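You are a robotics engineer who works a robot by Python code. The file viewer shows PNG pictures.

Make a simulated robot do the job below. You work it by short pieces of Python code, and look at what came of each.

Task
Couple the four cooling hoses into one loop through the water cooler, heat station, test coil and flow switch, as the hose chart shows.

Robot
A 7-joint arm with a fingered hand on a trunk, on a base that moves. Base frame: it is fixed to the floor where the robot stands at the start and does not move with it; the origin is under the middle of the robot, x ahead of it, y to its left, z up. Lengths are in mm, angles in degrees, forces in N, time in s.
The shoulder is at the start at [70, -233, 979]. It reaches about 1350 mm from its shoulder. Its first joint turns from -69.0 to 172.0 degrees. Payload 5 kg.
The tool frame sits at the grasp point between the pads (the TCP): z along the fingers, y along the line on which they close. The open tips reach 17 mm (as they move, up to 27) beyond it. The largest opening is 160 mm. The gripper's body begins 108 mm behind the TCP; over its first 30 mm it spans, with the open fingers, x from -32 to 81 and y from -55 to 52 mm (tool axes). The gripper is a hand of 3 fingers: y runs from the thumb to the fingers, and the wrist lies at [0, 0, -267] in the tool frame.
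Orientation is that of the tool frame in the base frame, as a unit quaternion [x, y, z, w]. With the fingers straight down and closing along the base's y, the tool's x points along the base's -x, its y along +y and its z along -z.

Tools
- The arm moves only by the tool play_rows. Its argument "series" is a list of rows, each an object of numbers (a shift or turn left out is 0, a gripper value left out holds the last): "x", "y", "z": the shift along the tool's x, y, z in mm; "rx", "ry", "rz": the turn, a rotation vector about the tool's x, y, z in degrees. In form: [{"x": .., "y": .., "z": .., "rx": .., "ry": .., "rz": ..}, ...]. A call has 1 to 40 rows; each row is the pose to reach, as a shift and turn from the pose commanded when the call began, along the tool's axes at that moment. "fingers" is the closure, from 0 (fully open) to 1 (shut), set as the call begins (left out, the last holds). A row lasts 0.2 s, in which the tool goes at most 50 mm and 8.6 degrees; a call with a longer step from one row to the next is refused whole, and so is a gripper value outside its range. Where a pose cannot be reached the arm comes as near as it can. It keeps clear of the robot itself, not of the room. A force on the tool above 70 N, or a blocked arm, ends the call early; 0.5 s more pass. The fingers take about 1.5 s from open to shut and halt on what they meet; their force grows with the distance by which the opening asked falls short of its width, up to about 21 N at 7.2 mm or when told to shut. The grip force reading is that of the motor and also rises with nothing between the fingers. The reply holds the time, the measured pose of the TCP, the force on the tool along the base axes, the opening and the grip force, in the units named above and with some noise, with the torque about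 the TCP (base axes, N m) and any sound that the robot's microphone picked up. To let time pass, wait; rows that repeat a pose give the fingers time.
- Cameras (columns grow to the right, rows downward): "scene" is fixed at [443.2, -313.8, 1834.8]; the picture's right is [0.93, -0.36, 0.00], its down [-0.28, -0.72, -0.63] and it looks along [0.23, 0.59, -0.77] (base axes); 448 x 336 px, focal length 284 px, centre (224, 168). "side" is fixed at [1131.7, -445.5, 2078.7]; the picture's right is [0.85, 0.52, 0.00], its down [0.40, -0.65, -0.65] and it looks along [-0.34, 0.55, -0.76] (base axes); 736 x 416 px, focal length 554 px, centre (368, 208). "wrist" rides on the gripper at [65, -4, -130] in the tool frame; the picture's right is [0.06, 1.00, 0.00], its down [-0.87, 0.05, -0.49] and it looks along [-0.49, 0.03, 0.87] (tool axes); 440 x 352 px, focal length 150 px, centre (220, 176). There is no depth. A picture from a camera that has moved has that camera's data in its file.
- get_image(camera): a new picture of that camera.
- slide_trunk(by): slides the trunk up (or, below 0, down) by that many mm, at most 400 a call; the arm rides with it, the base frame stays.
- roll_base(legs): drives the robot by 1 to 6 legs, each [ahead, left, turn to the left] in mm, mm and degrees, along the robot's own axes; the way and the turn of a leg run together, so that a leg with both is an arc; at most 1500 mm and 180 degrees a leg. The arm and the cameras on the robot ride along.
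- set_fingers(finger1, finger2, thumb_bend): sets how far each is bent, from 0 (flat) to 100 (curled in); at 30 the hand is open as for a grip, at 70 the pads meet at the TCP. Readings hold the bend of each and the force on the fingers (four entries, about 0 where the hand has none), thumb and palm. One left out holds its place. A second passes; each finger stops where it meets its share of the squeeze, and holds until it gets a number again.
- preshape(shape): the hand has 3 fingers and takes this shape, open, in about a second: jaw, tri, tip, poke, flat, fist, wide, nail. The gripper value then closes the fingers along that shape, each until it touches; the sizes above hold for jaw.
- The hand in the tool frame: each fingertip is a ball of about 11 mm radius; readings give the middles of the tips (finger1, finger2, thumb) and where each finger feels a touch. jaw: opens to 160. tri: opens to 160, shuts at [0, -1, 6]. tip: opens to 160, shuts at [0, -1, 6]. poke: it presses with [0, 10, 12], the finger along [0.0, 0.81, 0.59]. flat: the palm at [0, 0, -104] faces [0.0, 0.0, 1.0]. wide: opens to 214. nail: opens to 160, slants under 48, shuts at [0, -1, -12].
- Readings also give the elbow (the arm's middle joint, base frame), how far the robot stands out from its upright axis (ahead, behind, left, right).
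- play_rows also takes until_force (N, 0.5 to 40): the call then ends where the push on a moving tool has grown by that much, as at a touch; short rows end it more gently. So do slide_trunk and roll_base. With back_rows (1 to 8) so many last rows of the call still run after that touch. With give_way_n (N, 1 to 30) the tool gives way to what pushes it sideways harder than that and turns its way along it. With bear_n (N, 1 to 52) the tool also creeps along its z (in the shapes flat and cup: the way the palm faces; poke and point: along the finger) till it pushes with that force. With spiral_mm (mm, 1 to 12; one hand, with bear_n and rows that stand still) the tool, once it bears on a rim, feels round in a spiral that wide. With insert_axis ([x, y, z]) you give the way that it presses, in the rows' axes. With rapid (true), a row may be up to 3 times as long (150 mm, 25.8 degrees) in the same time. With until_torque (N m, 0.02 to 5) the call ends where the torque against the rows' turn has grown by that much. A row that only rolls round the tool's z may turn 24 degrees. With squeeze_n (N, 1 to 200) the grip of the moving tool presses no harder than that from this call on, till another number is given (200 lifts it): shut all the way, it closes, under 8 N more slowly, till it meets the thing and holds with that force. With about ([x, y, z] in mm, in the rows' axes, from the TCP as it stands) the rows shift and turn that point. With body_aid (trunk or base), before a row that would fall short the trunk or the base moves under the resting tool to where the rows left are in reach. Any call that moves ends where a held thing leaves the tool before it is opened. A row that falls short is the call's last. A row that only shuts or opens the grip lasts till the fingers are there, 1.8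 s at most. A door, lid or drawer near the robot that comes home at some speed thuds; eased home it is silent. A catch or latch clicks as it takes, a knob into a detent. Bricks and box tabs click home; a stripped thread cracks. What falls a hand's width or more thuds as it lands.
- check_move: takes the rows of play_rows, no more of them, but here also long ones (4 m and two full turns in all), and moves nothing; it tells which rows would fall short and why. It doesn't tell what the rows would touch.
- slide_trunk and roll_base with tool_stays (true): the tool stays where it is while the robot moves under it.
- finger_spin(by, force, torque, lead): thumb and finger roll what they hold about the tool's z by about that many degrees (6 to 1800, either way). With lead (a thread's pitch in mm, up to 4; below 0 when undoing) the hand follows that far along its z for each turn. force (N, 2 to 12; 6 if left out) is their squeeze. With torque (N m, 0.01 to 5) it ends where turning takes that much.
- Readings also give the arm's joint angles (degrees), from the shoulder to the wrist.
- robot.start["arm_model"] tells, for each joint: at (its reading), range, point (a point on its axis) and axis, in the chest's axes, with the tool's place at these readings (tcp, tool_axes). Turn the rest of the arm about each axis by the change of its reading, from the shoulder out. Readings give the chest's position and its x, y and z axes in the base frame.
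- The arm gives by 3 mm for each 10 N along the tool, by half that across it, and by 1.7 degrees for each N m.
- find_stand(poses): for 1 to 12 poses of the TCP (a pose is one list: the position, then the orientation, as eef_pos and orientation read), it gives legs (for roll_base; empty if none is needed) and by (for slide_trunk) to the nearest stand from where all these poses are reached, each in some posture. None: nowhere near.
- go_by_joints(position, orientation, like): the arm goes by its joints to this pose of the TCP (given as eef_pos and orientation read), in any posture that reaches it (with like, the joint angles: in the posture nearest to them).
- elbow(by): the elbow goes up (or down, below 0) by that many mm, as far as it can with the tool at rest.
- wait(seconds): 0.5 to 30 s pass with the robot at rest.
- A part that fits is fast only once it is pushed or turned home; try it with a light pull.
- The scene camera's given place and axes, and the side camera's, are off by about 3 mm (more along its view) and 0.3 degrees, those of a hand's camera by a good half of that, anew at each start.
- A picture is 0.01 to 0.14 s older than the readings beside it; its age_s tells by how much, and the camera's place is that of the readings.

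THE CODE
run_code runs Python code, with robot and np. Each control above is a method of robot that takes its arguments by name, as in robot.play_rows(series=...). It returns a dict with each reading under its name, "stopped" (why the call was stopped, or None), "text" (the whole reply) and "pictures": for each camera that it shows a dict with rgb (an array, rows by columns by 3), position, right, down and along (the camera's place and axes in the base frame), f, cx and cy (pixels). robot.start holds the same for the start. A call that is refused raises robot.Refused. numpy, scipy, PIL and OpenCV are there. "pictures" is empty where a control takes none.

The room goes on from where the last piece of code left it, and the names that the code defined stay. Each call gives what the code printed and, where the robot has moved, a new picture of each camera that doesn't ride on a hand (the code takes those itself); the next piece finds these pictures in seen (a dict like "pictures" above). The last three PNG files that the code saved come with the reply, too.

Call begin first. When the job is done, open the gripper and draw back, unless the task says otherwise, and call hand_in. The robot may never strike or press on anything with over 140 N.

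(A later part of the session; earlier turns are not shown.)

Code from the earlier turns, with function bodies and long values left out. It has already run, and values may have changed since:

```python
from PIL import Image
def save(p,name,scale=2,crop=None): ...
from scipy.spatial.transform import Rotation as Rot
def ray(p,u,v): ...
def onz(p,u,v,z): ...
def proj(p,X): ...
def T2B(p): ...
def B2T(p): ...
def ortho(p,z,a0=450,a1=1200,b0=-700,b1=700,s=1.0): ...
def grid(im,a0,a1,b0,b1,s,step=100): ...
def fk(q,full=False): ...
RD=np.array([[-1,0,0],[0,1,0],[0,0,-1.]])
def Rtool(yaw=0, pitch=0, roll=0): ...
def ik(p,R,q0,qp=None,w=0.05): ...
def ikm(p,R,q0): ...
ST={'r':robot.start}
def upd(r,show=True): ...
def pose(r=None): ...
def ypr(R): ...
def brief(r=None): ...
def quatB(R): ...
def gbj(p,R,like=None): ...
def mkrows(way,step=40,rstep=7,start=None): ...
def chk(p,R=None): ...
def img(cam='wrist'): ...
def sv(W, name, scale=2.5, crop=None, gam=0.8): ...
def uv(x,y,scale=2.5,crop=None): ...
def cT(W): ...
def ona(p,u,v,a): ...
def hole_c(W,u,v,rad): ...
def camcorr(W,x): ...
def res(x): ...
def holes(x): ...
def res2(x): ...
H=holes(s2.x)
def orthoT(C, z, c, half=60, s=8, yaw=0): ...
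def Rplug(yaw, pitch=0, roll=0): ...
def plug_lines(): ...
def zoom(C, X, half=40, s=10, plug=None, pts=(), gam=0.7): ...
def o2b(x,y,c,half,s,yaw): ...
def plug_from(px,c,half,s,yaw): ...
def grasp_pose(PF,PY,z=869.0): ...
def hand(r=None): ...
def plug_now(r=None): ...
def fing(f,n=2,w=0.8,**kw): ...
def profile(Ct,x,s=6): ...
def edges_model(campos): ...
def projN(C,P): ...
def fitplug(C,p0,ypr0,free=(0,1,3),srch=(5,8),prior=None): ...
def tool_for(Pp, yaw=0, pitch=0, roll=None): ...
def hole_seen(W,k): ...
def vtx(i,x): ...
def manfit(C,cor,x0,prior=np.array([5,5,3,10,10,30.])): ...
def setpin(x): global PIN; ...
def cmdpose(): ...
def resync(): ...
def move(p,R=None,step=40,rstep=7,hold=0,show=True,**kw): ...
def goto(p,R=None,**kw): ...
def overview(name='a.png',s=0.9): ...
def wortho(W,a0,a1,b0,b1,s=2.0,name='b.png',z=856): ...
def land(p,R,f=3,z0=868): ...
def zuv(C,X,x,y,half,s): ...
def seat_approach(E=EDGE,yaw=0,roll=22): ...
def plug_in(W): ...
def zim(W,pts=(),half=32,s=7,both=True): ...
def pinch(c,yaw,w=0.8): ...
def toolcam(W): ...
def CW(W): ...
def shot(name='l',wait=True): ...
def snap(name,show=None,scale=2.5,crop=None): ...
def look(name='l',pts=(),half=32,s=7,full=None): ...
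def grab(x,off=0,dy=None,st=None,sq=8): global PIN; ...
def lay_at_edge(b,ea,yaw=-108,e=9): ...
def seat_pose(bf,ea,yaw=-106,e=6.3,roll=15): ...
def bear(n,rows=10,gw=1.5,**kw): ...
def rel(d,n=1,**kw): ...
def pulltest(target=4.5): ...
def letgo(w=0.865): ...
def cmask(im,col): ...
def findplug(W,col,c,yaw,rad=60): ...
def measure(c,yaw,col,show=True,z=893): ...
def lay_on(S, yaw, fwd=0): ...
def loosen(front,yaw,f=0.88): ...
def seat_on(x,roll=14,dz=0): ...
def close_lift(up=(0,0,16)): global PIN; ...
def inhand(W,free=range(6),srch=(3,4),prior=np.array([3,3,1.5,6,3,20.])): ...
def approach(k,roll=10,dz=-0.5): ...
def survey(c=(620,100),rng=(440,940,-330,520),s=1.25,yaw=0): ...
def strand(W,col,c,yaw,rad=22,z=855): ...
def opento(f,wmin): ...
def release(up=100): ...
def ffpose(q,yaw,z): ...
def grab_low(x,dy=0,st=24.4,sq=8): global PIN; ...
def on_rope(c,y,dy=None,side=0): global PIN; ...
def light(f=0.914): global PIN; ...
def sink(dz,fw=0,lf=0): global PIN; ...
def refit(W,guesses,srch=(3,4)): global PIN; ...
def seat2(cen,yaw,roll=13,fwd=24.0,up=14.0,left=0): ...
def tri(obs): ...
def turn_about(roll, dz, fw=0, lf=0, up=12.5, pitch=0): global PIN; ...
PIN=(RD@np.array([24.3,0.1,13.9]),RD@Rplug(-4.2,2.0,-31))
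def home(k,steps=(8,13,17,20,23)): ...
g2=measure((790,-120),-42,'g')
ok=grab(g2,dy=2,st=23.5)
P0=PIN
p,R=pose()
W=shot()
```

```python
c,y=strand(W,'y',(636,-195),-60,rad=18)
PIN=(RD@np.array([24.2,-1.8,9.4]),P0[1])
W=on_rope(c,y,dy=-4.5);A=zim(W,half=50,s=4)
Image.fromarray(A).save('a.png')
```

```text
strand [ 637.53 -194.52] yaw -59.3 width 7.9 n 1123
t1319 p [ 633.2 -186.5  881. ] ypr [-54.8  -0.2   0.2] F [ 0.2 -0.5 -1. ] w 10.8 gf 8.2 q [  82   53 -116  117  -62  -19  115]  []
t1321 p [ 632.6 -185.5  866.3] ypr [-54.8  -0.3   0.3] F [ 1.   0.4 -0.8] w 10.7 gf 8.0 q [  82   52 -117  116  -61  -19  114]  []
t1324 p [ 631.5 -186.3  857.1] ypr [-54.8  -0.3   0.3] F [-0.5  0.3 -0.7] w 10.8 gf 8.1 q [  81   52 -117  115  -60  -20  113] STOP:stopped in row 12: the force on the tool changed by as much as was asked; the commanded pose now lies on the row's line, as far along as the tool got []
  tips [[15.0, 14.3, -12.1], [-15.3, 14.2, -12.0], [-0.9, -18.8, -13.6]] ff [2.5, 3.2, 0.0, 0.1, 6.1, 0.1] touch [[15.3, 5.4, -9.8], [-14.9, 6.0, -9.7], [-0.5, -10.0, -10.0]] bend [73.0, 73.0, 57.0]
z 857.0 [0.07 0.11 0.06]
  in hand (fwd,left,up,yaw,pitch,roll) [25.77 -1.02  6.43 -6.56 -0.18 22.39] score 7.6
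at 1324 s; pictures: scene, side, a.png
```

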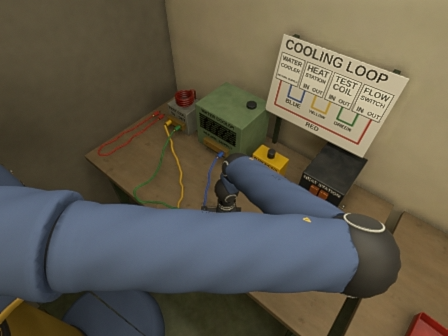

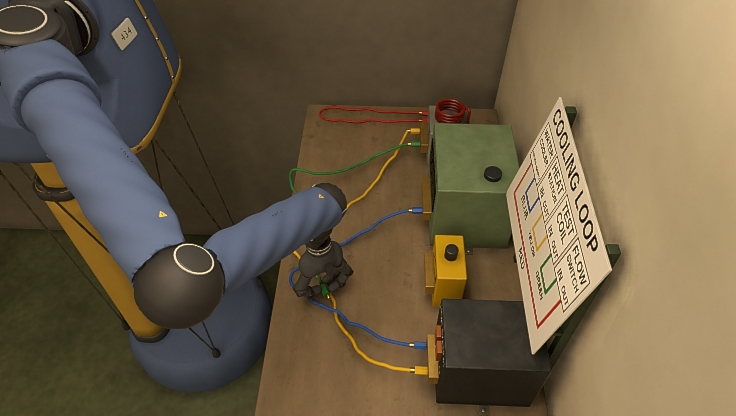

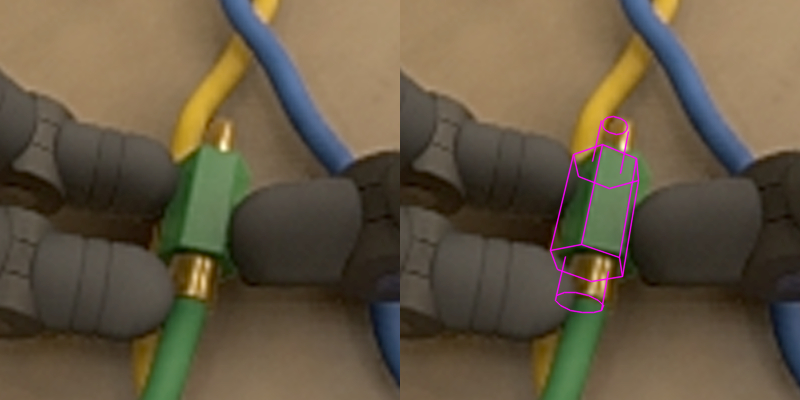

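```python
PIN=(RD@np.array([24.2,-1.8,9.4]),P0[1])
r=rel([0,0,10],3)
W=shot();hand();Image.fromarray(zim(W,half=60,s=5)).save('a.png')
p,R=pose();f=-R[:,0]
for k in (-45,-30,50):
    try:
        c2,y2=strand(W,'y',(p+f*k)[:2],-58,rad=14);print(k,'left',(np.array([*c2,0])-p*[1,1,0])@R[:,1],'fwd',(np.array([*c2,0])-p*[1,1,0])@f)
    except Exception as e: print(k,'none')
```

```text
tips [[15.0, 14.3, -12.1], [-15.3, 14.2, -12.0], [-0.9, -18.8, -13.6]] ff [2.3, 3.2, 0.1, 0.0, 5.9, 0.0] touch [[14.8, 5.3, -10.2], [-13.5, 6.2, -8.9], [-0.8, -10.2, -9.9]] bend [73.0, 73.0, 57.0]
strand [ 605.56 -145.54] yaw -49.0 width 6.9 n 640
-45 left 1.0963514436186346 fwd -47.88912137675607
strand [ 611.2  -152.29] yaw -53.9 width 5.1 n 198
-30 left 1.8307643210974573 fwd -39.123005593225955
strand [ 661.44 -233.9 ] yaw -82.0 width 6.8 n 278
50 left -4.029706595199885 fwd 56.53529443441426
at 1326 s; pictures: scene, side, a.png
```

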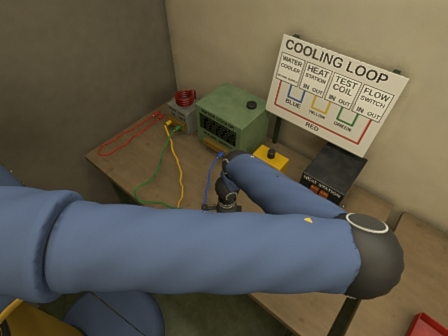

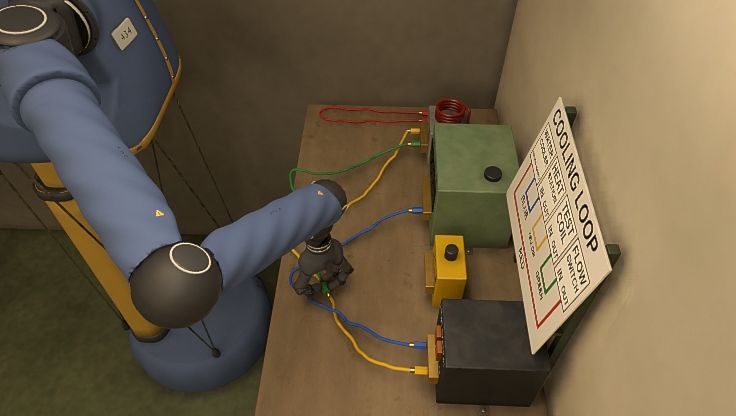

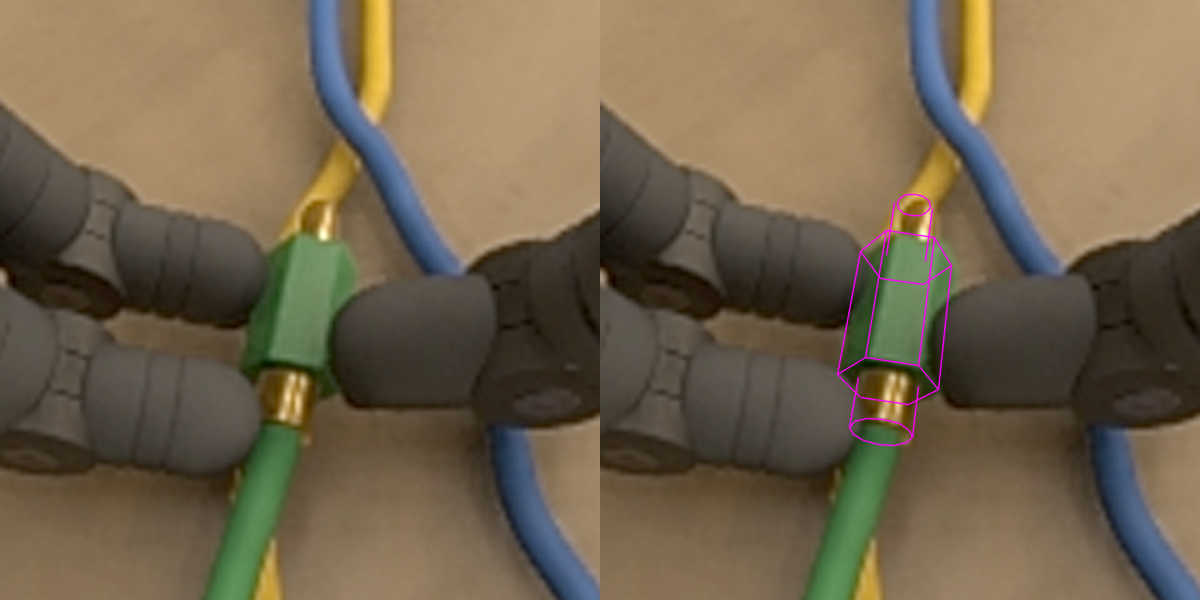

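```python
p,R=pose();resync();q=p+R[:,1]*3.3
goto([q[0],q[1],866],R,step=2)
goto([q[0],q[1],859.3],R,step=1.5,until_force=1.5)
W=shot();A=zim(W,half=44,s=5)
W=light(0.898);refit(W,[(23.5,0,9.5,-5,0,0),(23.5,0,9.5,-5,0,20),(23.5,0,9.5,-5,0,-20)],srch=(2.5,4));Image.fromarray(np.vstack([A,zim(W,half=44,s=5)])).save('a.png')
```

```text
t1328 p [ 635.9 -183.2  866.7] ypr [-54.9   0.3   0.4] F [1.  0.6 0.9] w 10.8 gf 8.0 q [  81   52 -116  116  -61  -20  114]  []
t1330 p [ 634.9 -183.5  860.2] ypr [-54.9   0.3   0.4] F [-0.4 -0.8 -0.8] w 10.8 gf 8.2 q [  81   52 -116  115  -61  -20  114]  []
t1332 p [ 634.9 -183.5  860.3] ypr [-54.9   0.1   0.4] F [-0.1  0.3 -0.1] w 17.0 gf 0.1 q [  81   52 -116  115  -61  -20  114]  []
  tips [[15.3, 19.0, -11.8], [-15.1, 19.0, -11.0], [0.0, -21.1, -12.4]] ff [0.1, 0.0, 0.1, 0.1, 0.2, 0.0] touch None bend [71.0, 71.0, 56.0]
  in hand (fwd,left,up,yaw,pitch,roll) [ 21.48  -1.86  10.6  -18.36  -2.29 -23.27] score 6.7
  in hand (fwd,left,up,yaw,pitch,roll) [ 21.97  -2.56  11.84 -19.52  -0.15 -23.52] score 6.9
  in hand (fwd,left,up,yaw,pitch,roll) [20.62 -1.45 13.76 -9.75 -0.78 14.47] score 5.0
  in hand (fwd,left,up,yaw,pitch,roll) [ 21.24  -1.94  10.24 -18.46  -4.54 -23.75] score 6.9
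at 1332 s; pictures: scene, side, a.png
```

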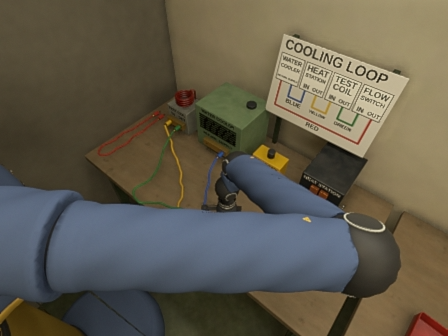

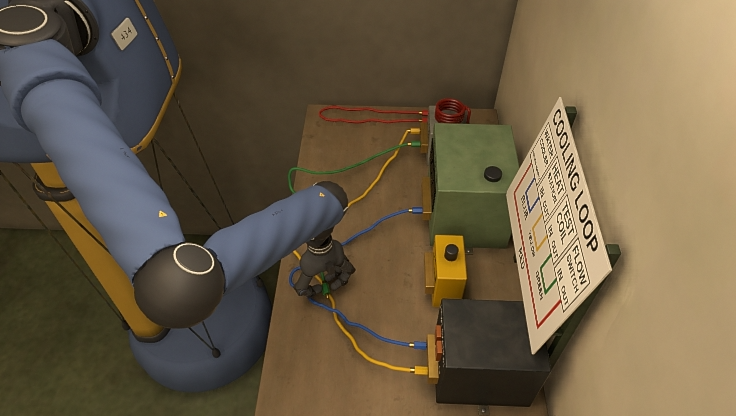

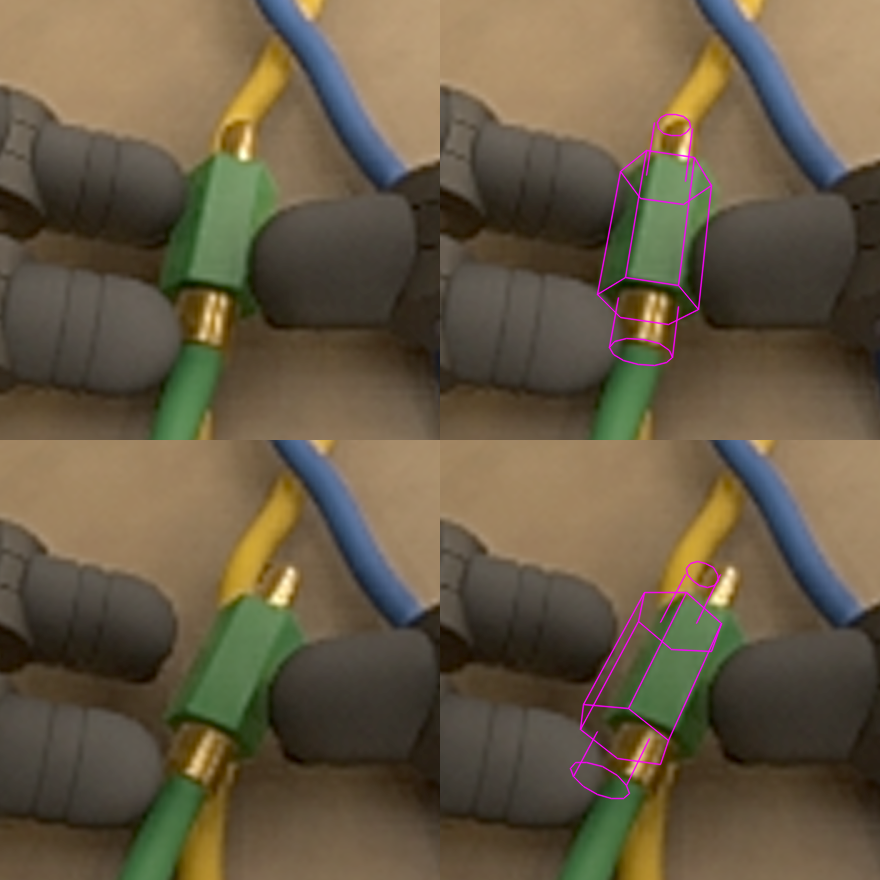

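```python
refit(W,[(22,-6.5,8,-20,0,0),(22,-6.5,8,-20,0,-10),(23,-6.5,6,-20,-4,5)],srch=(1.25,4));Image.fromarray(zim(W,half=40,s=7)).save('a.png')
pl=plug_now();print(pl[0],pl[0]-14*pl[1][:,0],Rot.from_matrix(pl[1]).as_euler('ZYX',degrees=True))
```

```text
in hand (fwd,left,up,yaw,pitch,roll) [ 25.05  -6.94   4.56 -19.62   1.31   3.21] score 6.7
  in hand (fwd,left,up,yaw,pitch,roll) [ 25.26  -6.93   4.36 -19.63   1.51   3.44] score 6.7
  in hand (fwd,left,up,yaw,pitch,roll) [ 25.52  -6.83   3.75 -19.52   1.22   3.82] score 6.8
[ 644.   -208.34  864.07] [ 640.24 -194.86  863.77] [-74.41  -1.23   4.23]
at 1332 s; pictures: a.png
```

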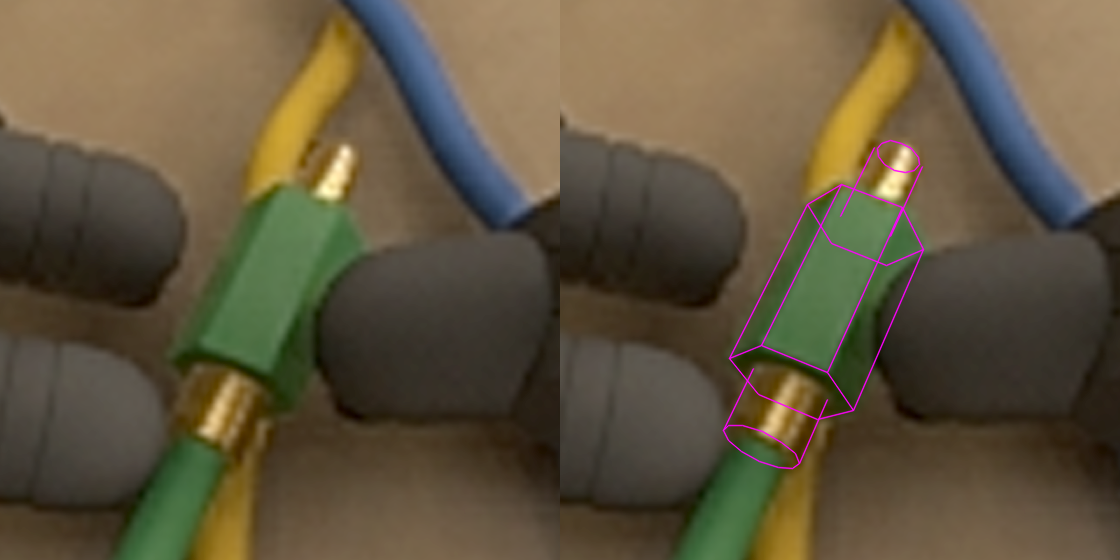

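```python
cen=np.array([639.7,-194.0,865.6])
R=Rtool(-68.5,0,-6);p=cen-R@(RD@np.array([10,-0.5,12.8]));print(p)
p0,R0=pose();rows=mkrows([(p,R)],0.8,1.5,start=(p0,R0))
r=upd(robot.play_rows(series=rows+[rows[-1]],until_force=3));resync();hand()
W=shot();refit(W,[(24,-2,13,-6,0,10),(24,-2,13,-6,0,25)],srch=(2.5,8));Image.fromarray(zim(W,half=40,s=7)).save('a.png')
```

```text
[ 635.25 -185.    852.82]
t1335 p [ 635.4 -184.7  853.3] ypr [-68.8   0.1  -5.6] F [-1.2  0.9  0.6] w 16.1 gf 0.0 q [  80   49 -115  111  -66  -14  129]  []
  tips [[15.3, 19.0, -11.8], [-15.1, 19.0, -11.0], [0.8, -20.2, -12.8]] ff [0.0, 0.1, 0.1, 0.0, 0.1, 0.0] touch None bend [71.0, 71.0, 57.0]
  in hand (fwd,left,up,yaw,pitch,roll) [24.67 -0.25 14.59 -6.85 -0.31  3.13] score 8.0
  in hand (fwd,left,up,yaw,pitch,roll) [24.72 -0.24 14.54 -7.02 -0.16  3.23] score 8.0
at 1336 s; pictures: scene, side, a.png
```

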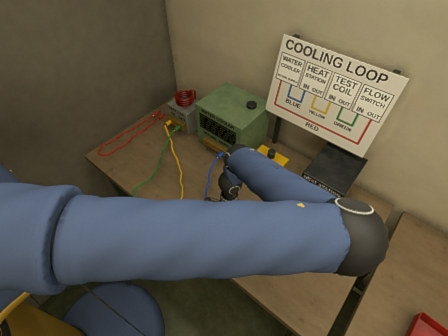

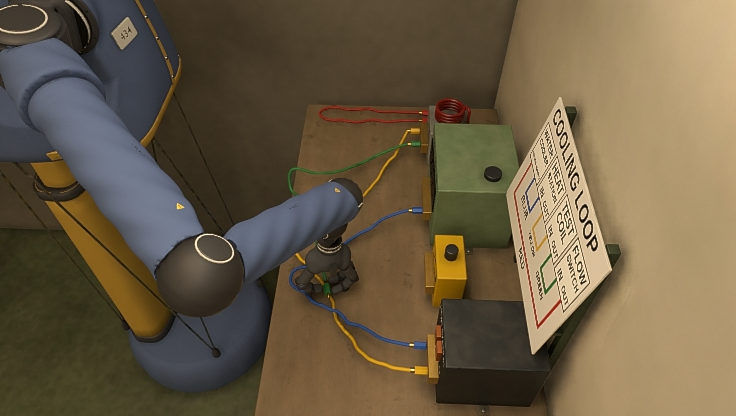

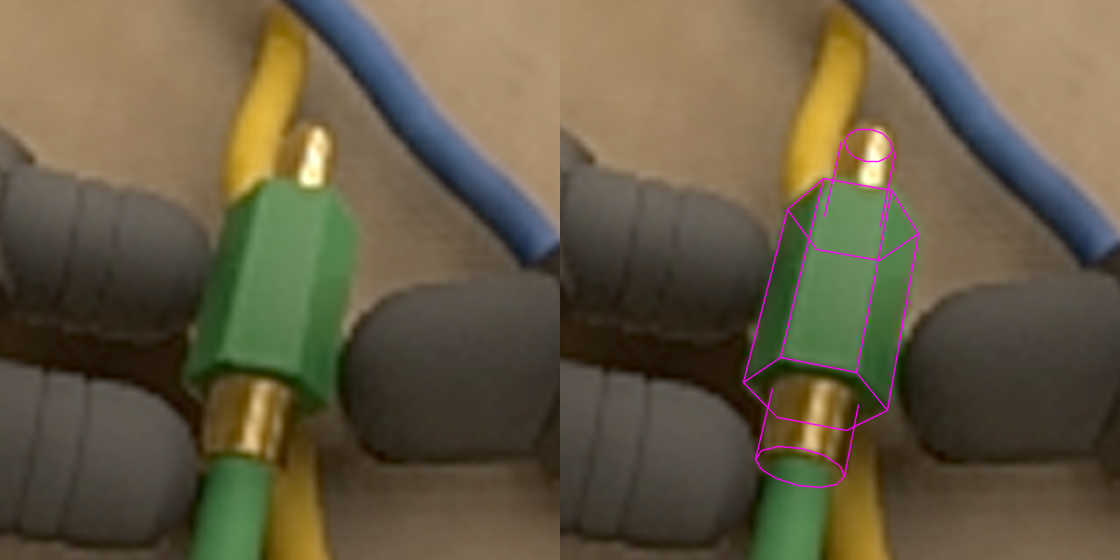

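```python
turn_about(-6,0.8,0.3,-1.5,up=14)
W=shot();hand();refit(W,[(24,-1,13.7,-6,0,10),(24,-1,13.7,-6,0,22)],srch=(2.5,4));Image.fromarray(zim(W,half=40,s=7)).save('a.png')
```

```text
t1337 p [ 633.7 -185.1  854.9] ypr [-68.7  -0.1 -11.5] F [ 0.3  0.7 -0.6] w 16.5 gf 0.0 q [  80   46 -115  108  -70   -9  129]  []
  tips [[15.3, 19.0, -11.8], [-15.1, 19.0, -11.0], [0.8, -20.2, -12.8]] ff [0.2, 0.0, 0.0, 0.0, 0.1, 0.0] touch None bend [71.0, 71.0, 57.0]
  in hand (fwd,left,up,yaw,pitch,roll) [23.72 -0.14 13.39 -6.71 -1.38 12.09] score 8.1
  in hand (fwd,left,up,yaw,pitch,roll) [23.72 -0.14 13.46 -6.72 -1.24 12.12] score 8.1
at 1338 s; pictures: scene, side, a.png
```

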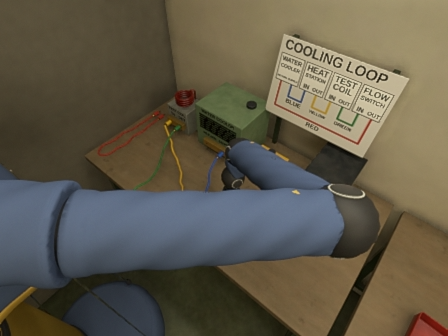

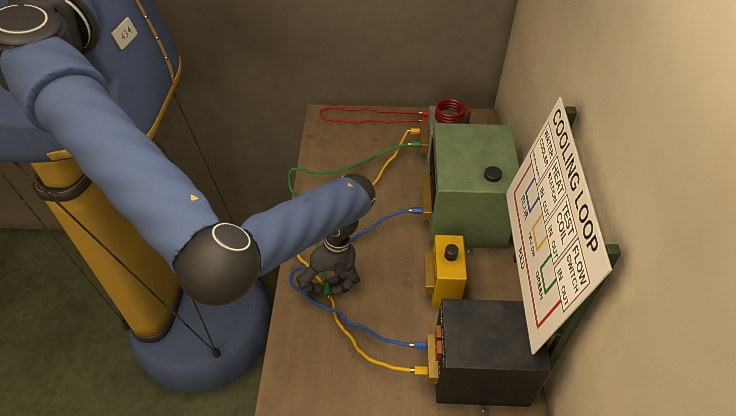

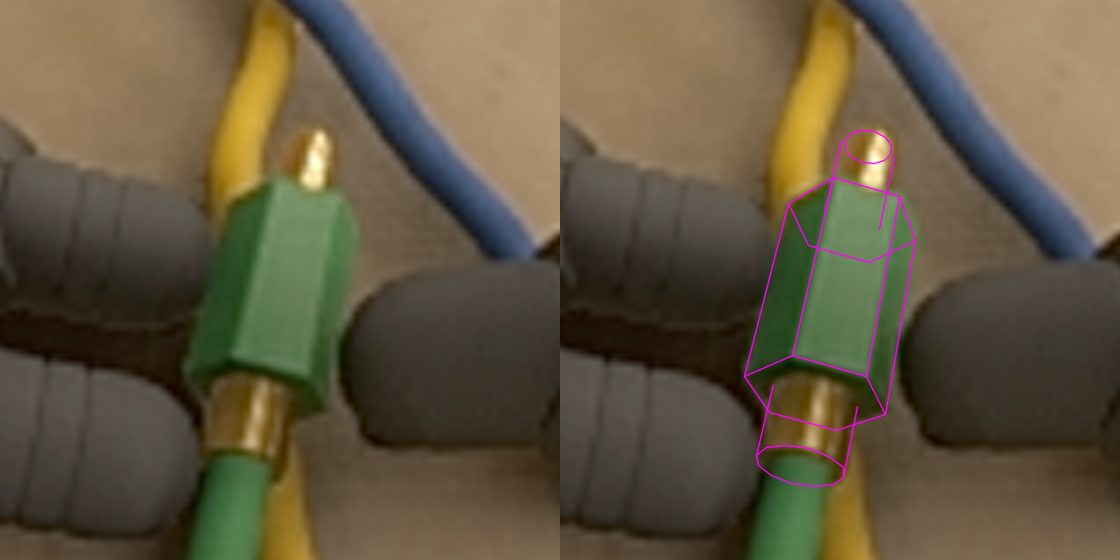

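```python
turn_about(-2.5,0,0,-1.2,up=13.5)
r=upd(robot.play_rows(series=[{}]*6,fingers=1.0,squeeze_n=4));hand()
W=shot();hand();refit(W,[(24,-1,13.4,-6,0,18),(24,-1,13.4,-6,0,26)],srch=(2.5,4));Image.fromarray(zim(W,half=40,s=7)).save('a.png')
```

```text
t1339 p [ 632.7 -186.9  854.4] ypr [-68.7  -0.1 -14.3] F [0.1 0.  0.3] w 16.5 gf 0.0 q [  80   44 -115  106  -72   -6  129]  []
t1340 p [ 632.9 -186.8  854.3] ypr [-68.7   0.1 -14.4] F [ 0.2 -0.1  0.6] w 11.6 gf 4.1 q [  80   44 -115  106  -72   -6  129]  []
  tips [[14.7, 16.3, -11.4], [-14.9, 15.8, -11.4], [-0.4, -19.0, -13.1]] ff [1.7, 2.1, 0.1, 0.1, 3.8, 0.0] touch [[14.7, 7.1, -12.1], [-13.5, 6.9, -12.9], [-1.1, -9.3, -10.8]] bend [72.0, 72.0, 58.0]
  tips [[14.7, 16.3, -11.4], [-14.9, 15.8, -11.4], [-0.4, -19.0, -13.1]] ff [1.7, 2.1, 0.1, 0.1, 3.8, 0.1] touch [[14.6, 6.6, -11.6], [-14.2, 6.9, -12.7], [-1.4, -8.8, -9.9]] bend [72.0, 72.0, 58.0]
  in hand (fwd,left,up,yaw,pitch,roll) [24.6  -0.63 12.5  -5.69  0.22 24.95] score 7.7
  in hand (fwd,left,up,yaw,pitch,roll) [22.66 -1.37 14.66 -6.53 -1.38 21.65] score 7.8
at 1341 s; pictures: scene, side, a.png
```

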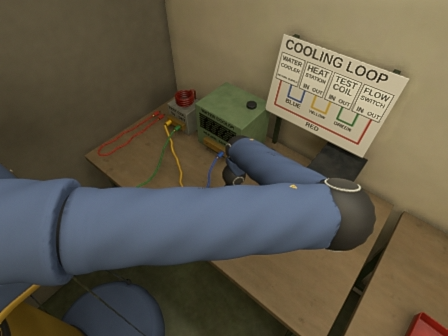

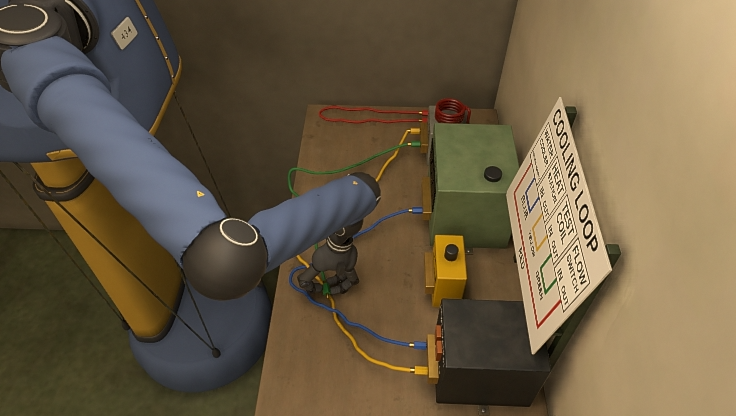

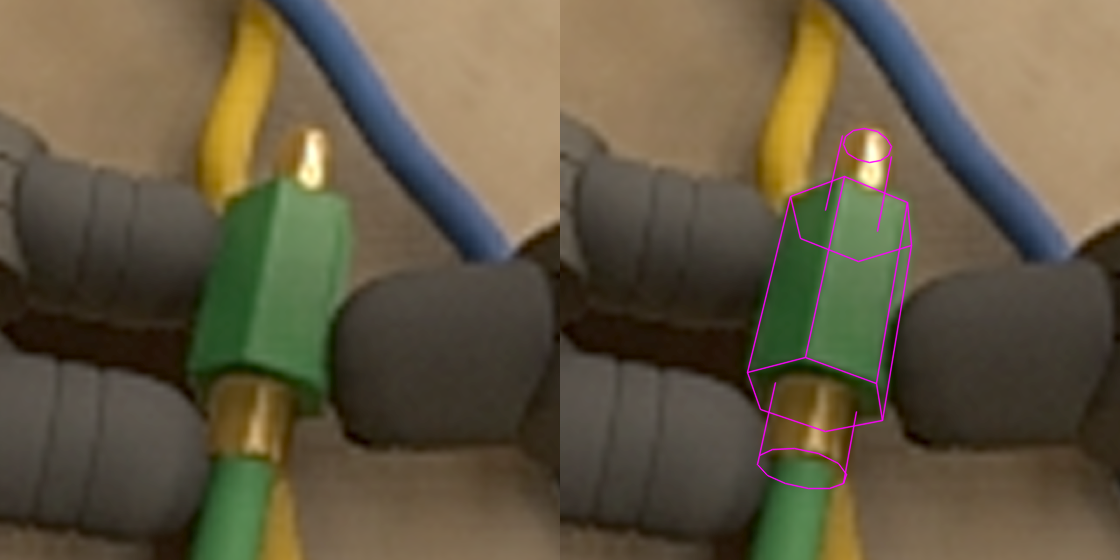

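```python
p,R=pose();resync();r=move(p+[0,0,14],R,step=3,show=False)
r=upd(robot.play_rows(series=[{}]*6,fingers=1.0,squeeze_n=200));hand()
upd(robot.wait(seconds=1.0),False);hand()
PIN=(RD@np.array([23.8,-0.8,13.2]),RD@Rplug(-5.5,0,24))
if ST['r']['gripper_width']>8:
    move([660,-180,900],Rtool(-55,0,-5),step=10,rstep=4,show=False)
    tp,tR=tool_for(H['FIN']+[-55,0,0],0,0,3);r=goto(tp,tR,step=12,rstep=4,until_force=5);hand()
W=shot();sv(W,'b.png',2.0);refit(W,[(24,-0.8,13.2,-5,1,22),(24,-0.8,13.2,-5,1,30)],srch=(1.25,4));Image.fromarray(zim(W,half=36,s=7)).save('a.png');hole_seen(W,'FIN')
```

```text
t1344 p [ 631.  -187.3  868.1] ypr [-68.7   0.1 -14.4] F [0.3 0.2 0.1] w 10.3 gf 21.2 q [  82   45 -116  107  -72   -6  130]  []
  tips [[14.6, 14.4, -12.2], [-15.0, 15.2, -11.8], [-0.5, -16.8, -13.0]] ff [7.4, 9.4, 0.0, 0.0, 17.6, 0.0] touch [[14.8, 8.5, -13.1], [-14.3, 6.5, -14.0], [-1.4, -7.5, -11.9]] bend [73.0, 73.0, 59.0]
  tips [[14.6, 14.4, -12.2], [-15.0, 15.2, -11.8], [-0.5, -16.8, -13.0]] ff [7.4, 9.4, 0.0, 0.0, 17.6, 0.0] touch [[15.6, 7.4, -12.8], [-14.2, 7.0, -13.7], [-0.1, -8.2, -12.6]] bend [73.0, 73.0, 59.0]
t1354 p [ 807.2 -130.2  897.5] ypr [5.5 0.4 3.1] F [-0.4  0.8 -0.4] w 10.3 gf 21.3 q [  88   40 -118   97  -58   -4   50]  []
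  tips [[14.6, 14.4, -12.2], [-15.0, 15.2, -11.8], [-0.5, -16.8, -13.0]] ff [7.4, 9.1, 0.0, 0.0, 17.6, 0.0] touch [[15.6, 9.4, -13.1], [-14.1, 7.3, -14.4], [-1.1, -8.6, -12.0]] bend [73.0, 73.0, 59.0]
  in hand (fwd,left,up,yaw,pitch,roll) [23.64 -0.3  14.6  -5.31  1.5  22.17] score 8.1
  in hand (fwd,left,up,yaw,pitch,roll) [23.31 -0.3  14.87 -5.33  1.05 22.37] score 8.1
  hole seen [ 886.49 -128.58  910.71] off [ 0.   -0.05 -0.34]
at 1354 s; pictures: scene, side, b.png, a.png
```

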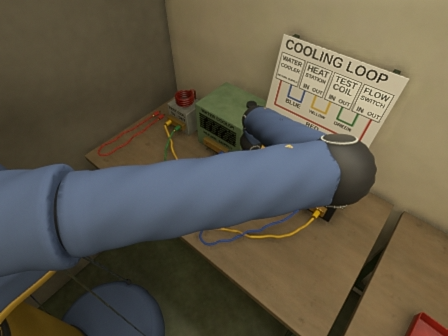

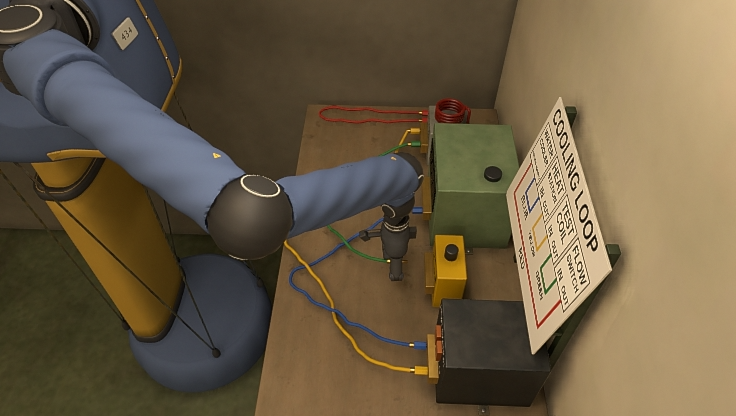

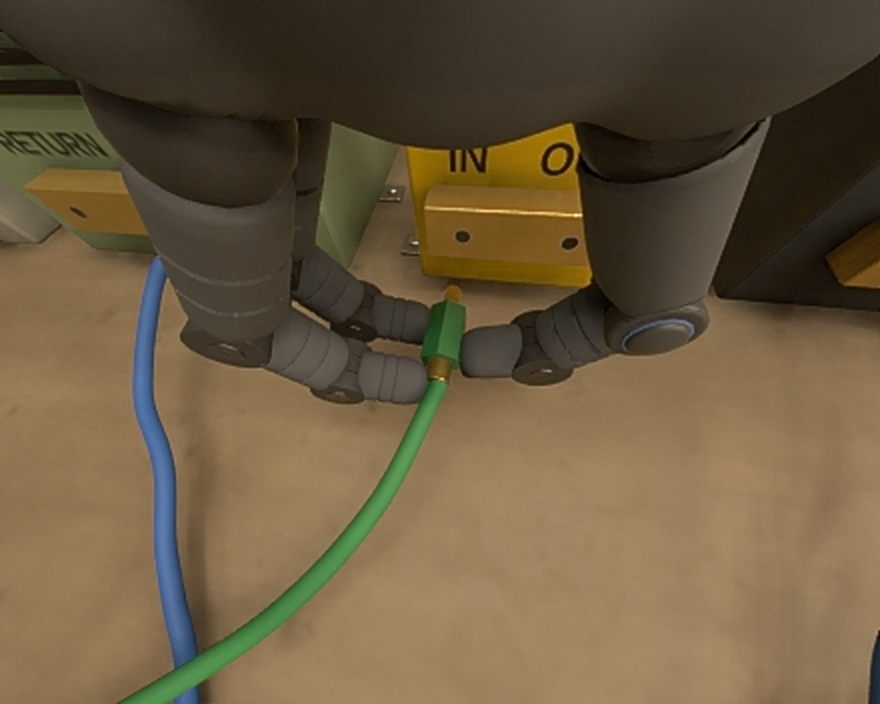

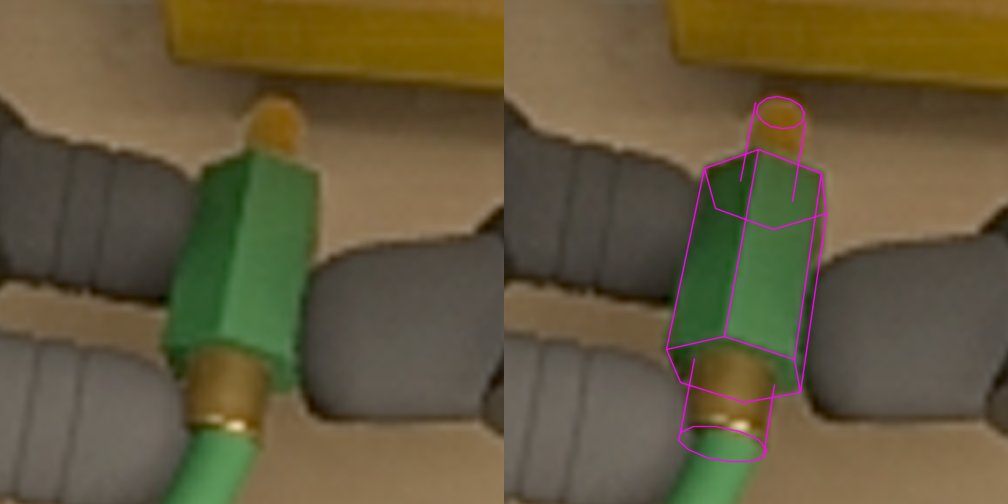

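```python
PIN=(RD@np.array([23.6,-0.3,14.3]),RD@Rplug(-5.3,0.8,22))
r=approach('FIN',roll=3,dz=-0.3)
```

```text
t1355 p [ 817.9 -128.8  897.4] ypr [ 5.6 -0.6  3.2] F [-0.6  0.3 -0.5] w 10.2 gf 20.9 q [  88   39 -118   95  -59   -2   49]  []
  tips [[14.6, 14.4, -12.2], [-15.0, 15.2, -11.8], [-0.5, -16.8, -13.0]] ff [7.3, 9.0, 0.0, 0.1, 17.7, 0.0] touch [[15.2, 7.4, -12.3], [-14.0, 6.5, -13.4], [-0.8, -7.9, -12.4]] bend [73.0, 73.0, 59.0]
  in hand (fwd,left,up,yaw,pitch,roll) [23.44 -0.26 14.83 -5.29  0.87 22.71] score 7.8
  hole seen [ 886.49 -128.11  911.03] off [ 0.    0.42 -0.02]
t1356 p [ 838.9 -131.4  894.7] ypr [ 5.6 -0.5  3.1] F [-1.2  0.3 -1.3] w 10.2 gf 20.8 q [  88   37 -118   91  -59    0   47]  []
  hole seen [ 886.49 -128.32  910.98] off [ 0.    0.2  -0.07]
t1358 p [ 846.6 -128.6  896.5] ypr [ 5.6 -0.5  3.1] F [ 0.1  0.2 -0.2] w 10.2 gf 21.2 q [  88   37 -117   90  -59    0   47]  []
t1361 p [ 853.  -128.4  896. ] ypr [ 5.6 -0.5  3.1] F [-3.1 -0.7 -0.7] w 10.0 gf 21.4 q [  88   36 -117   89  -60    1   46]  []
  tips [[14.6, 14.4, -12.2], [-15.0, 15.2, -11.8], [-0.5, -16.8, -13.0]] ff [8.4, 8.8, 0.0, 0.1, 18.8, 0.0] touch [[15.3, 8.0, -13.1], [-13.9, 6.9, -13.2], [-0.8, -7.7, -11.9]] bend [73.0, 73.0, 59.0]
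  tip [ 890.69 -127.14  910.08] mean [-1.33 -0.09 -0.72] []
at 1361 s; pictures: scene, side, a.png
```

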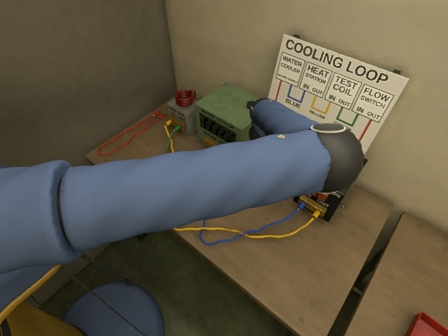

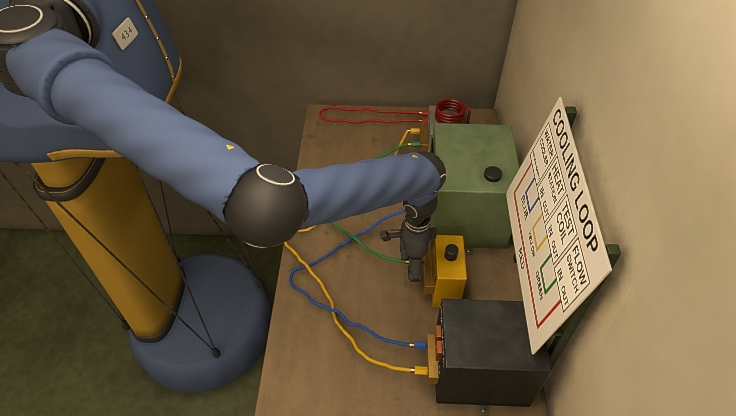

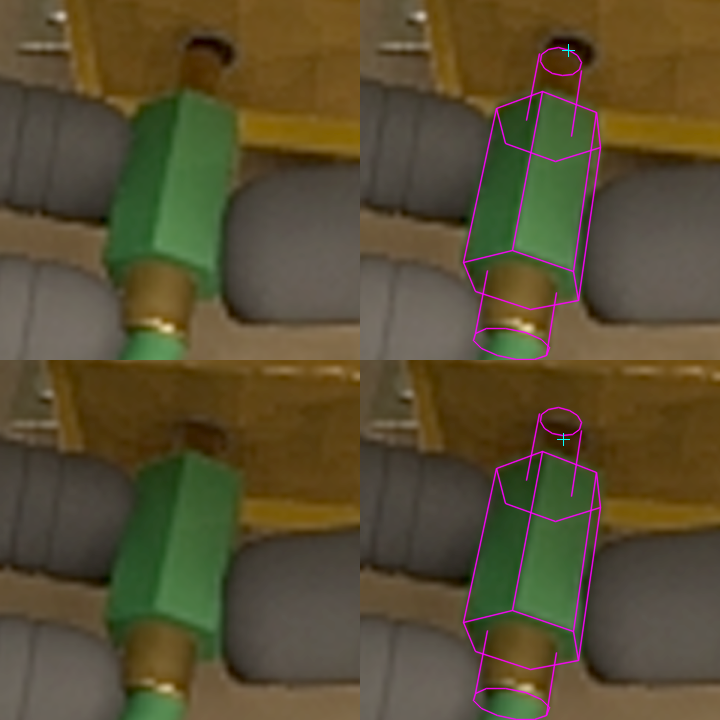

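```python
ok=home('FIN');print(ok)
if ok: print(pulltest());hand()
```

```text
t1363 p [ 857.4 -129.1  896.5] ypr [ 5.7 -0.7  3.1] F [-4.2 -0.1 -1. ] w 9.9 gf 20.8 q [  88   36 -117   88  -60    1   46]  []
  tips [[14.6, 14.4, -12.2], [-15.0, 15.2, -11.8], [-0.5, -16.8, -13.0]] ff [8.2, 9.2, 0.1, 0.1, 18.1, 0.0] touch [[15.5, 8.0, -13.1], [-13.9, 7.1, -12.7], [-0.5, -7.0, -11.4]] bend [73.0, 73.0, 59.0]
  tip [ 895.19 -127.68  910.42] mean [-4.64  0.   -0.69] []
t1365 p [ 859.1 -129.6  896.1] ypr [ 5.7 -0.6  3.1] F [-12.3   1.2  -0.8] w 9.9 gf 21.1 q [  87   36 -117   88  -60    1   46]  []
  tips [[15.4, 16.2, -12.0], [-15.0, 15.2, -11.8], [-0.5, -16.8, -13.0]] ff [8.0, 9.7, 0.0, 0.0, 18.1, 0.1] touch [[15.3, 8.0, -12.6], [-14.8, 7.1, -12.3], [-0.7, -7.9, -12.1]] bend [72.0, 73.0, 59.0]
  tip [ 896.8  -128.24  910.09] mean [-10.2    0.1   -0.52] []
t1367 p [ 862.9 -128.9  896.4] ypr [ 5.7 -0.6  3.1] F [-13.4  -0.8  -0.7] w 9.8 gf 20.7 q [  87   36 -117   87  -60    1   46]  [('heard', 'snap')]
  tips [[15.4, 16.2, -12.0], [-15.0, 15.2, -11.8], [-0.5, -16.8, -13.0]] ff [8.4, 11.0, 0.0, 0.0, 18.8, 0.0] touch [[16.1, 8.5, -12.6], [-15.8, 8.9, -13.4], [-0.3, -7.5, -12.0]] bend [72.0, 73.0, 59.0]
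  tip [ 900.63 -127.51  910.39] mean [-14.2   -0.29  -0.49] ['heard: snap']
t1367 p [ 862.9 -128.9  896.3] ypr [ 5.7 -0.6  3.1] F [-13.6  -0.9  -0.8] w 9.8 gf 20.7 q [  87   36 -117   87  -60    1   46]  []
True
  pull [-4.14  0.9  -1.87] a 862.5 
  pull [-3.97  0.54 -2.35] a 862.5 
  pull [ 3.6  -0.83 -3.6 ] a 862.5 
  pull [ 2.47  0.53 -1.83] a 862.6 
  pull [ 4.55 -0.89 -2.79] a 862.5 
True
  tips [[14.7, 14.6, -12.0], [-15.0, 15.2, -11.8], [-0.5, -16.8, -13.0]] ff [8.3, 9.2, 0.0, 0.0, 18.2, 0.1] touch [[14.1, 8.7, -13.8], [-14.8, 8.1, -12.9], [-0.9, -8.4, -11.8]] bend [73.0, 73.0, 59.0]
at 1374 s; pictures: scene, side, a.png
```

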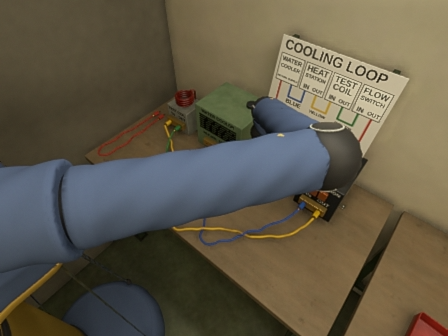

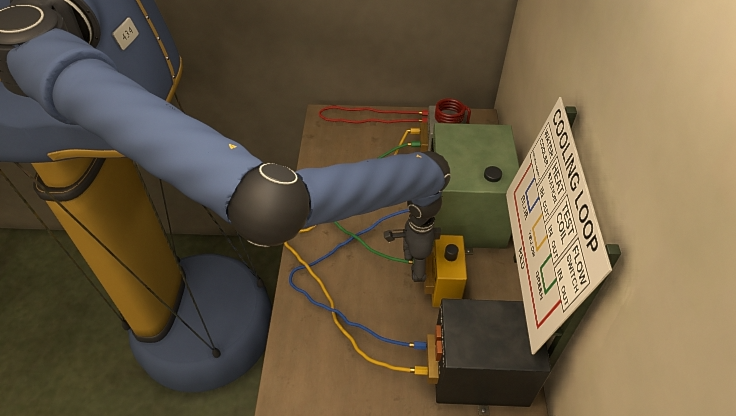

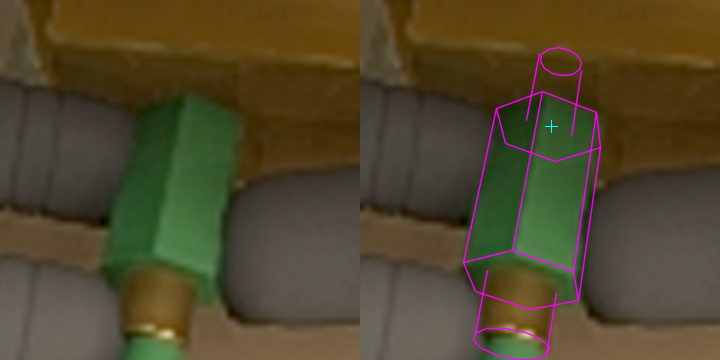

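```python
letgo(0.87)
move([740,-100,1020],Rtool(0,0,0),step=25,show=False)
W=survey((680,420),(440,1000,150,640),1.9);overview()
```

```text
tips [[14.8, 21.3, -12.1], [-15.9, 20.8, -11.8], [-0.5, -22.6, -12.5]] ff [0.0, 0.0, 0.1, 0.0, 0.1, 0.1] touch None bend [70.0, 70.0, 55.0]
t1379 p [ 854.  -130.5  922.1] ypr [ 5.5 -0.5  2.8] F [ 0.5 -0.2  0.6] w 21.0 gf 0.0 q [  89   37 -116   91  -62    1   47]  []
t1380 p [ 811.4 -129.5  936. ] ypr [ 5.5 -0.5  2.8] F [0.8 0.5 0.7] w 21.0 gf 0.0 q [  90   40 -115   98  -63   -2   50]  []
at 1392 s; pictures: scene, side, b.png, a.png
```

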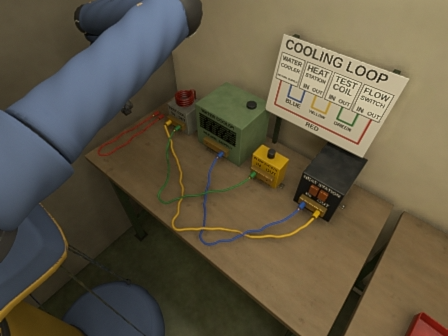

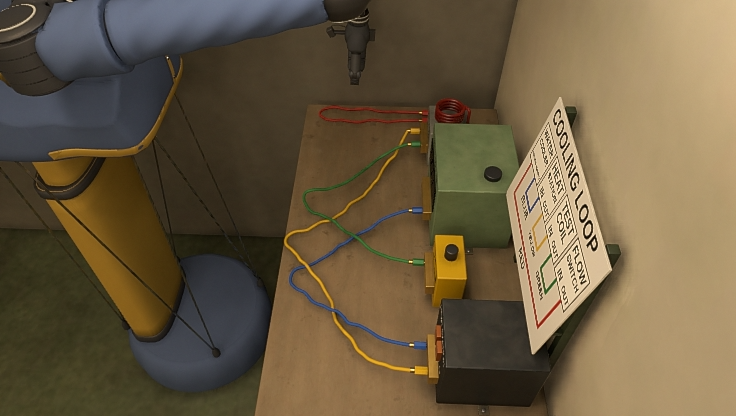

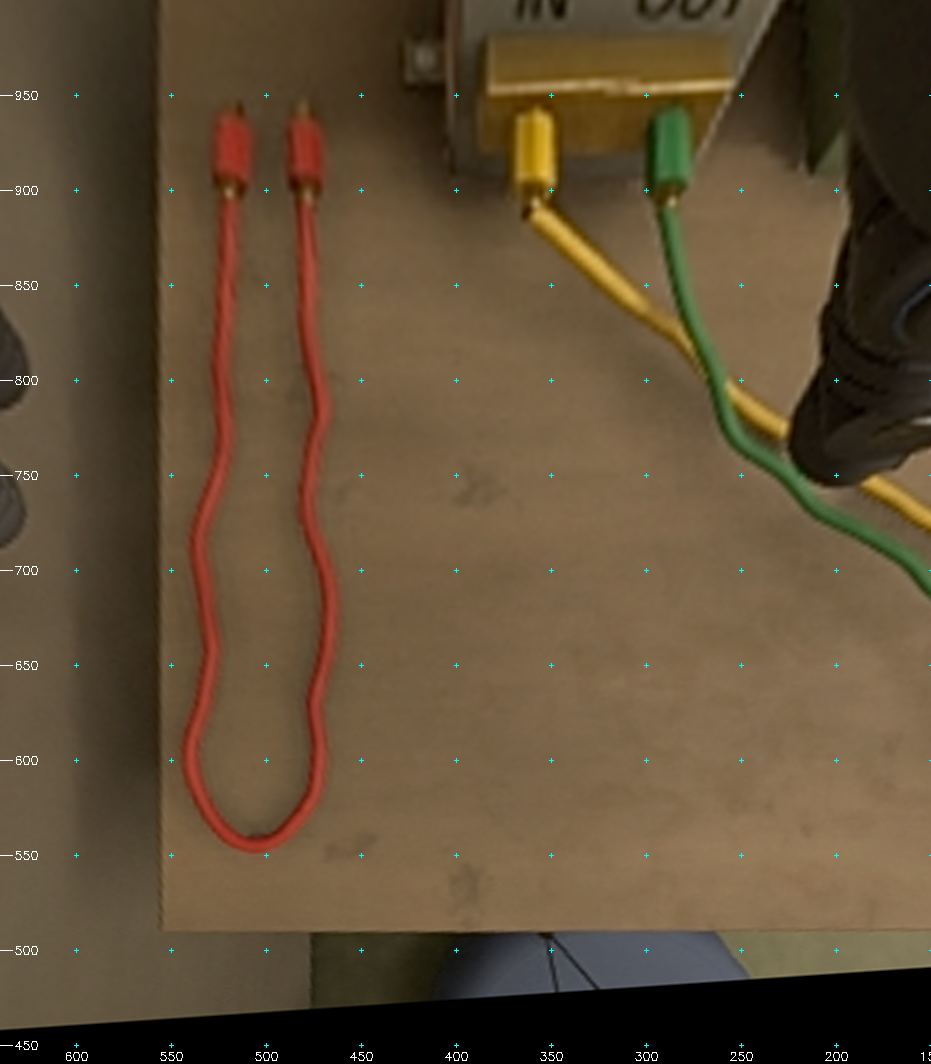

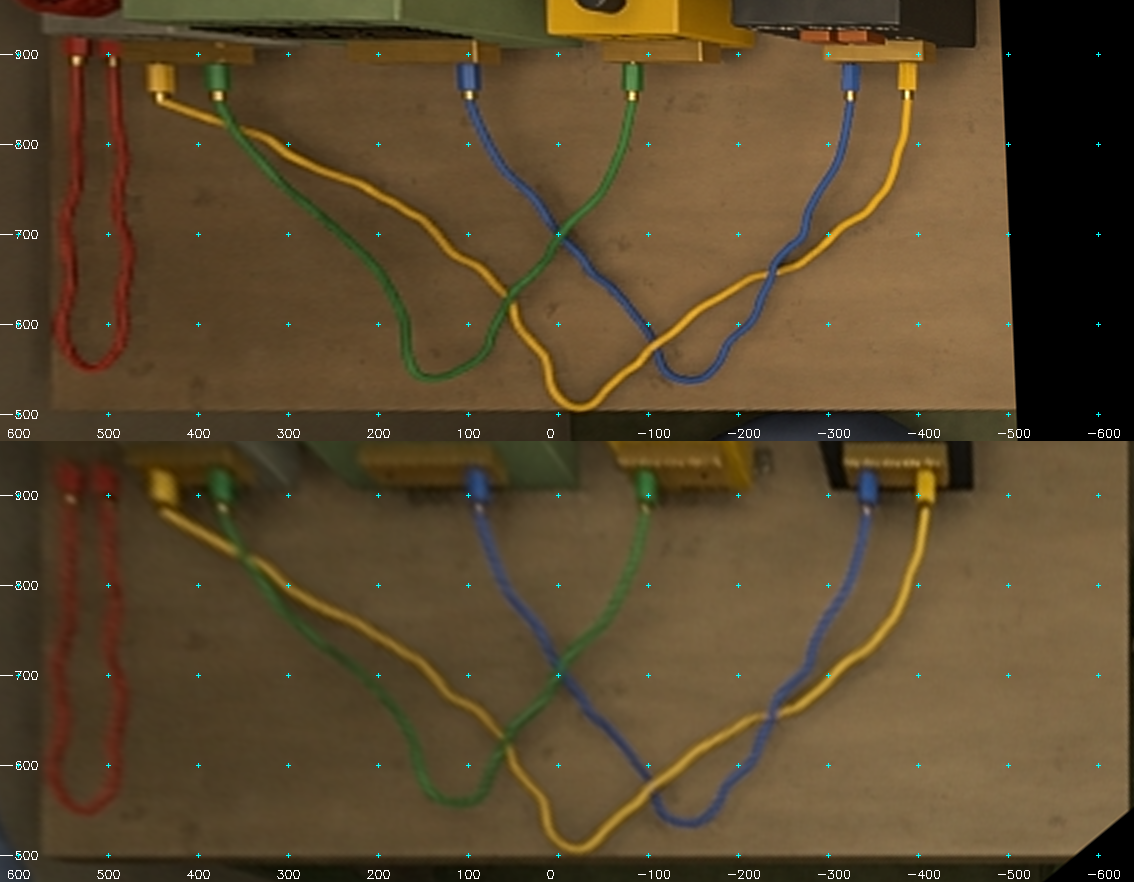

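```python
rows=mkrows([(np.array([557,505,930.]),Rtool(90,0,0)),(np.array([557,505,848.]),Rtool(90,0,0)),(np.array([480,380,870.]),Rtool(110,0,0)),(np.array([480,220,870.]),Rtool(135,0,0))],step=60,rstep=15)
print(robot.check_move(series=rows)['text'][:700])
```

```text
every row is in reach
fingertips at the last pose, as now bent (base frame): [[319.0, 395.0, 883.0], [289.0, 402.0, 883.0], [319.0, 449.0, 884.0]]
at 1392 s; pictures: scene, side
```

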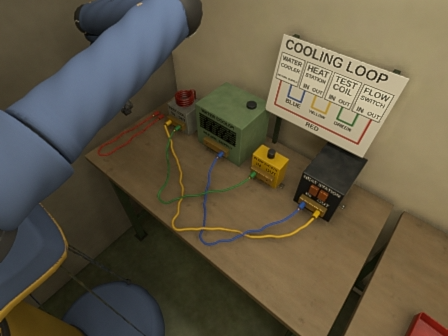

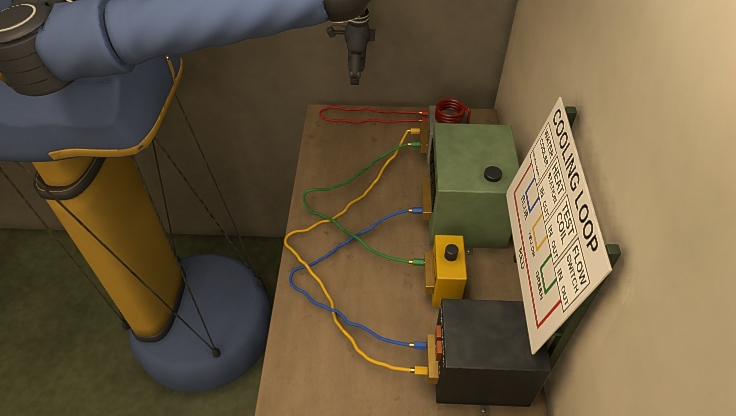

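```python
move([580,440,980],Rtool(70,0),step=25,show=False)
fing(0.86,w=0.5)
r=goto([557,490,920],Rtool(90,0),step=12,until_force=6)
W=shot();wortho(W,490,700,400,620,4);print(B2T(ST['r']['elbow']) if 'elbow' in ST['r'] else '')
```

```text
t1400 p [558.2 490.  920.5] ypr [90.1 -0.2  0. ] F [0.1 0.3 0. ] w 21.7 gf 0.1 q [  87  -20 -115   89  -66   -2   18]  []
[ 649.57  114.32 1455.1 ]
at 1401 s; pictures: scene, side, b.png
```

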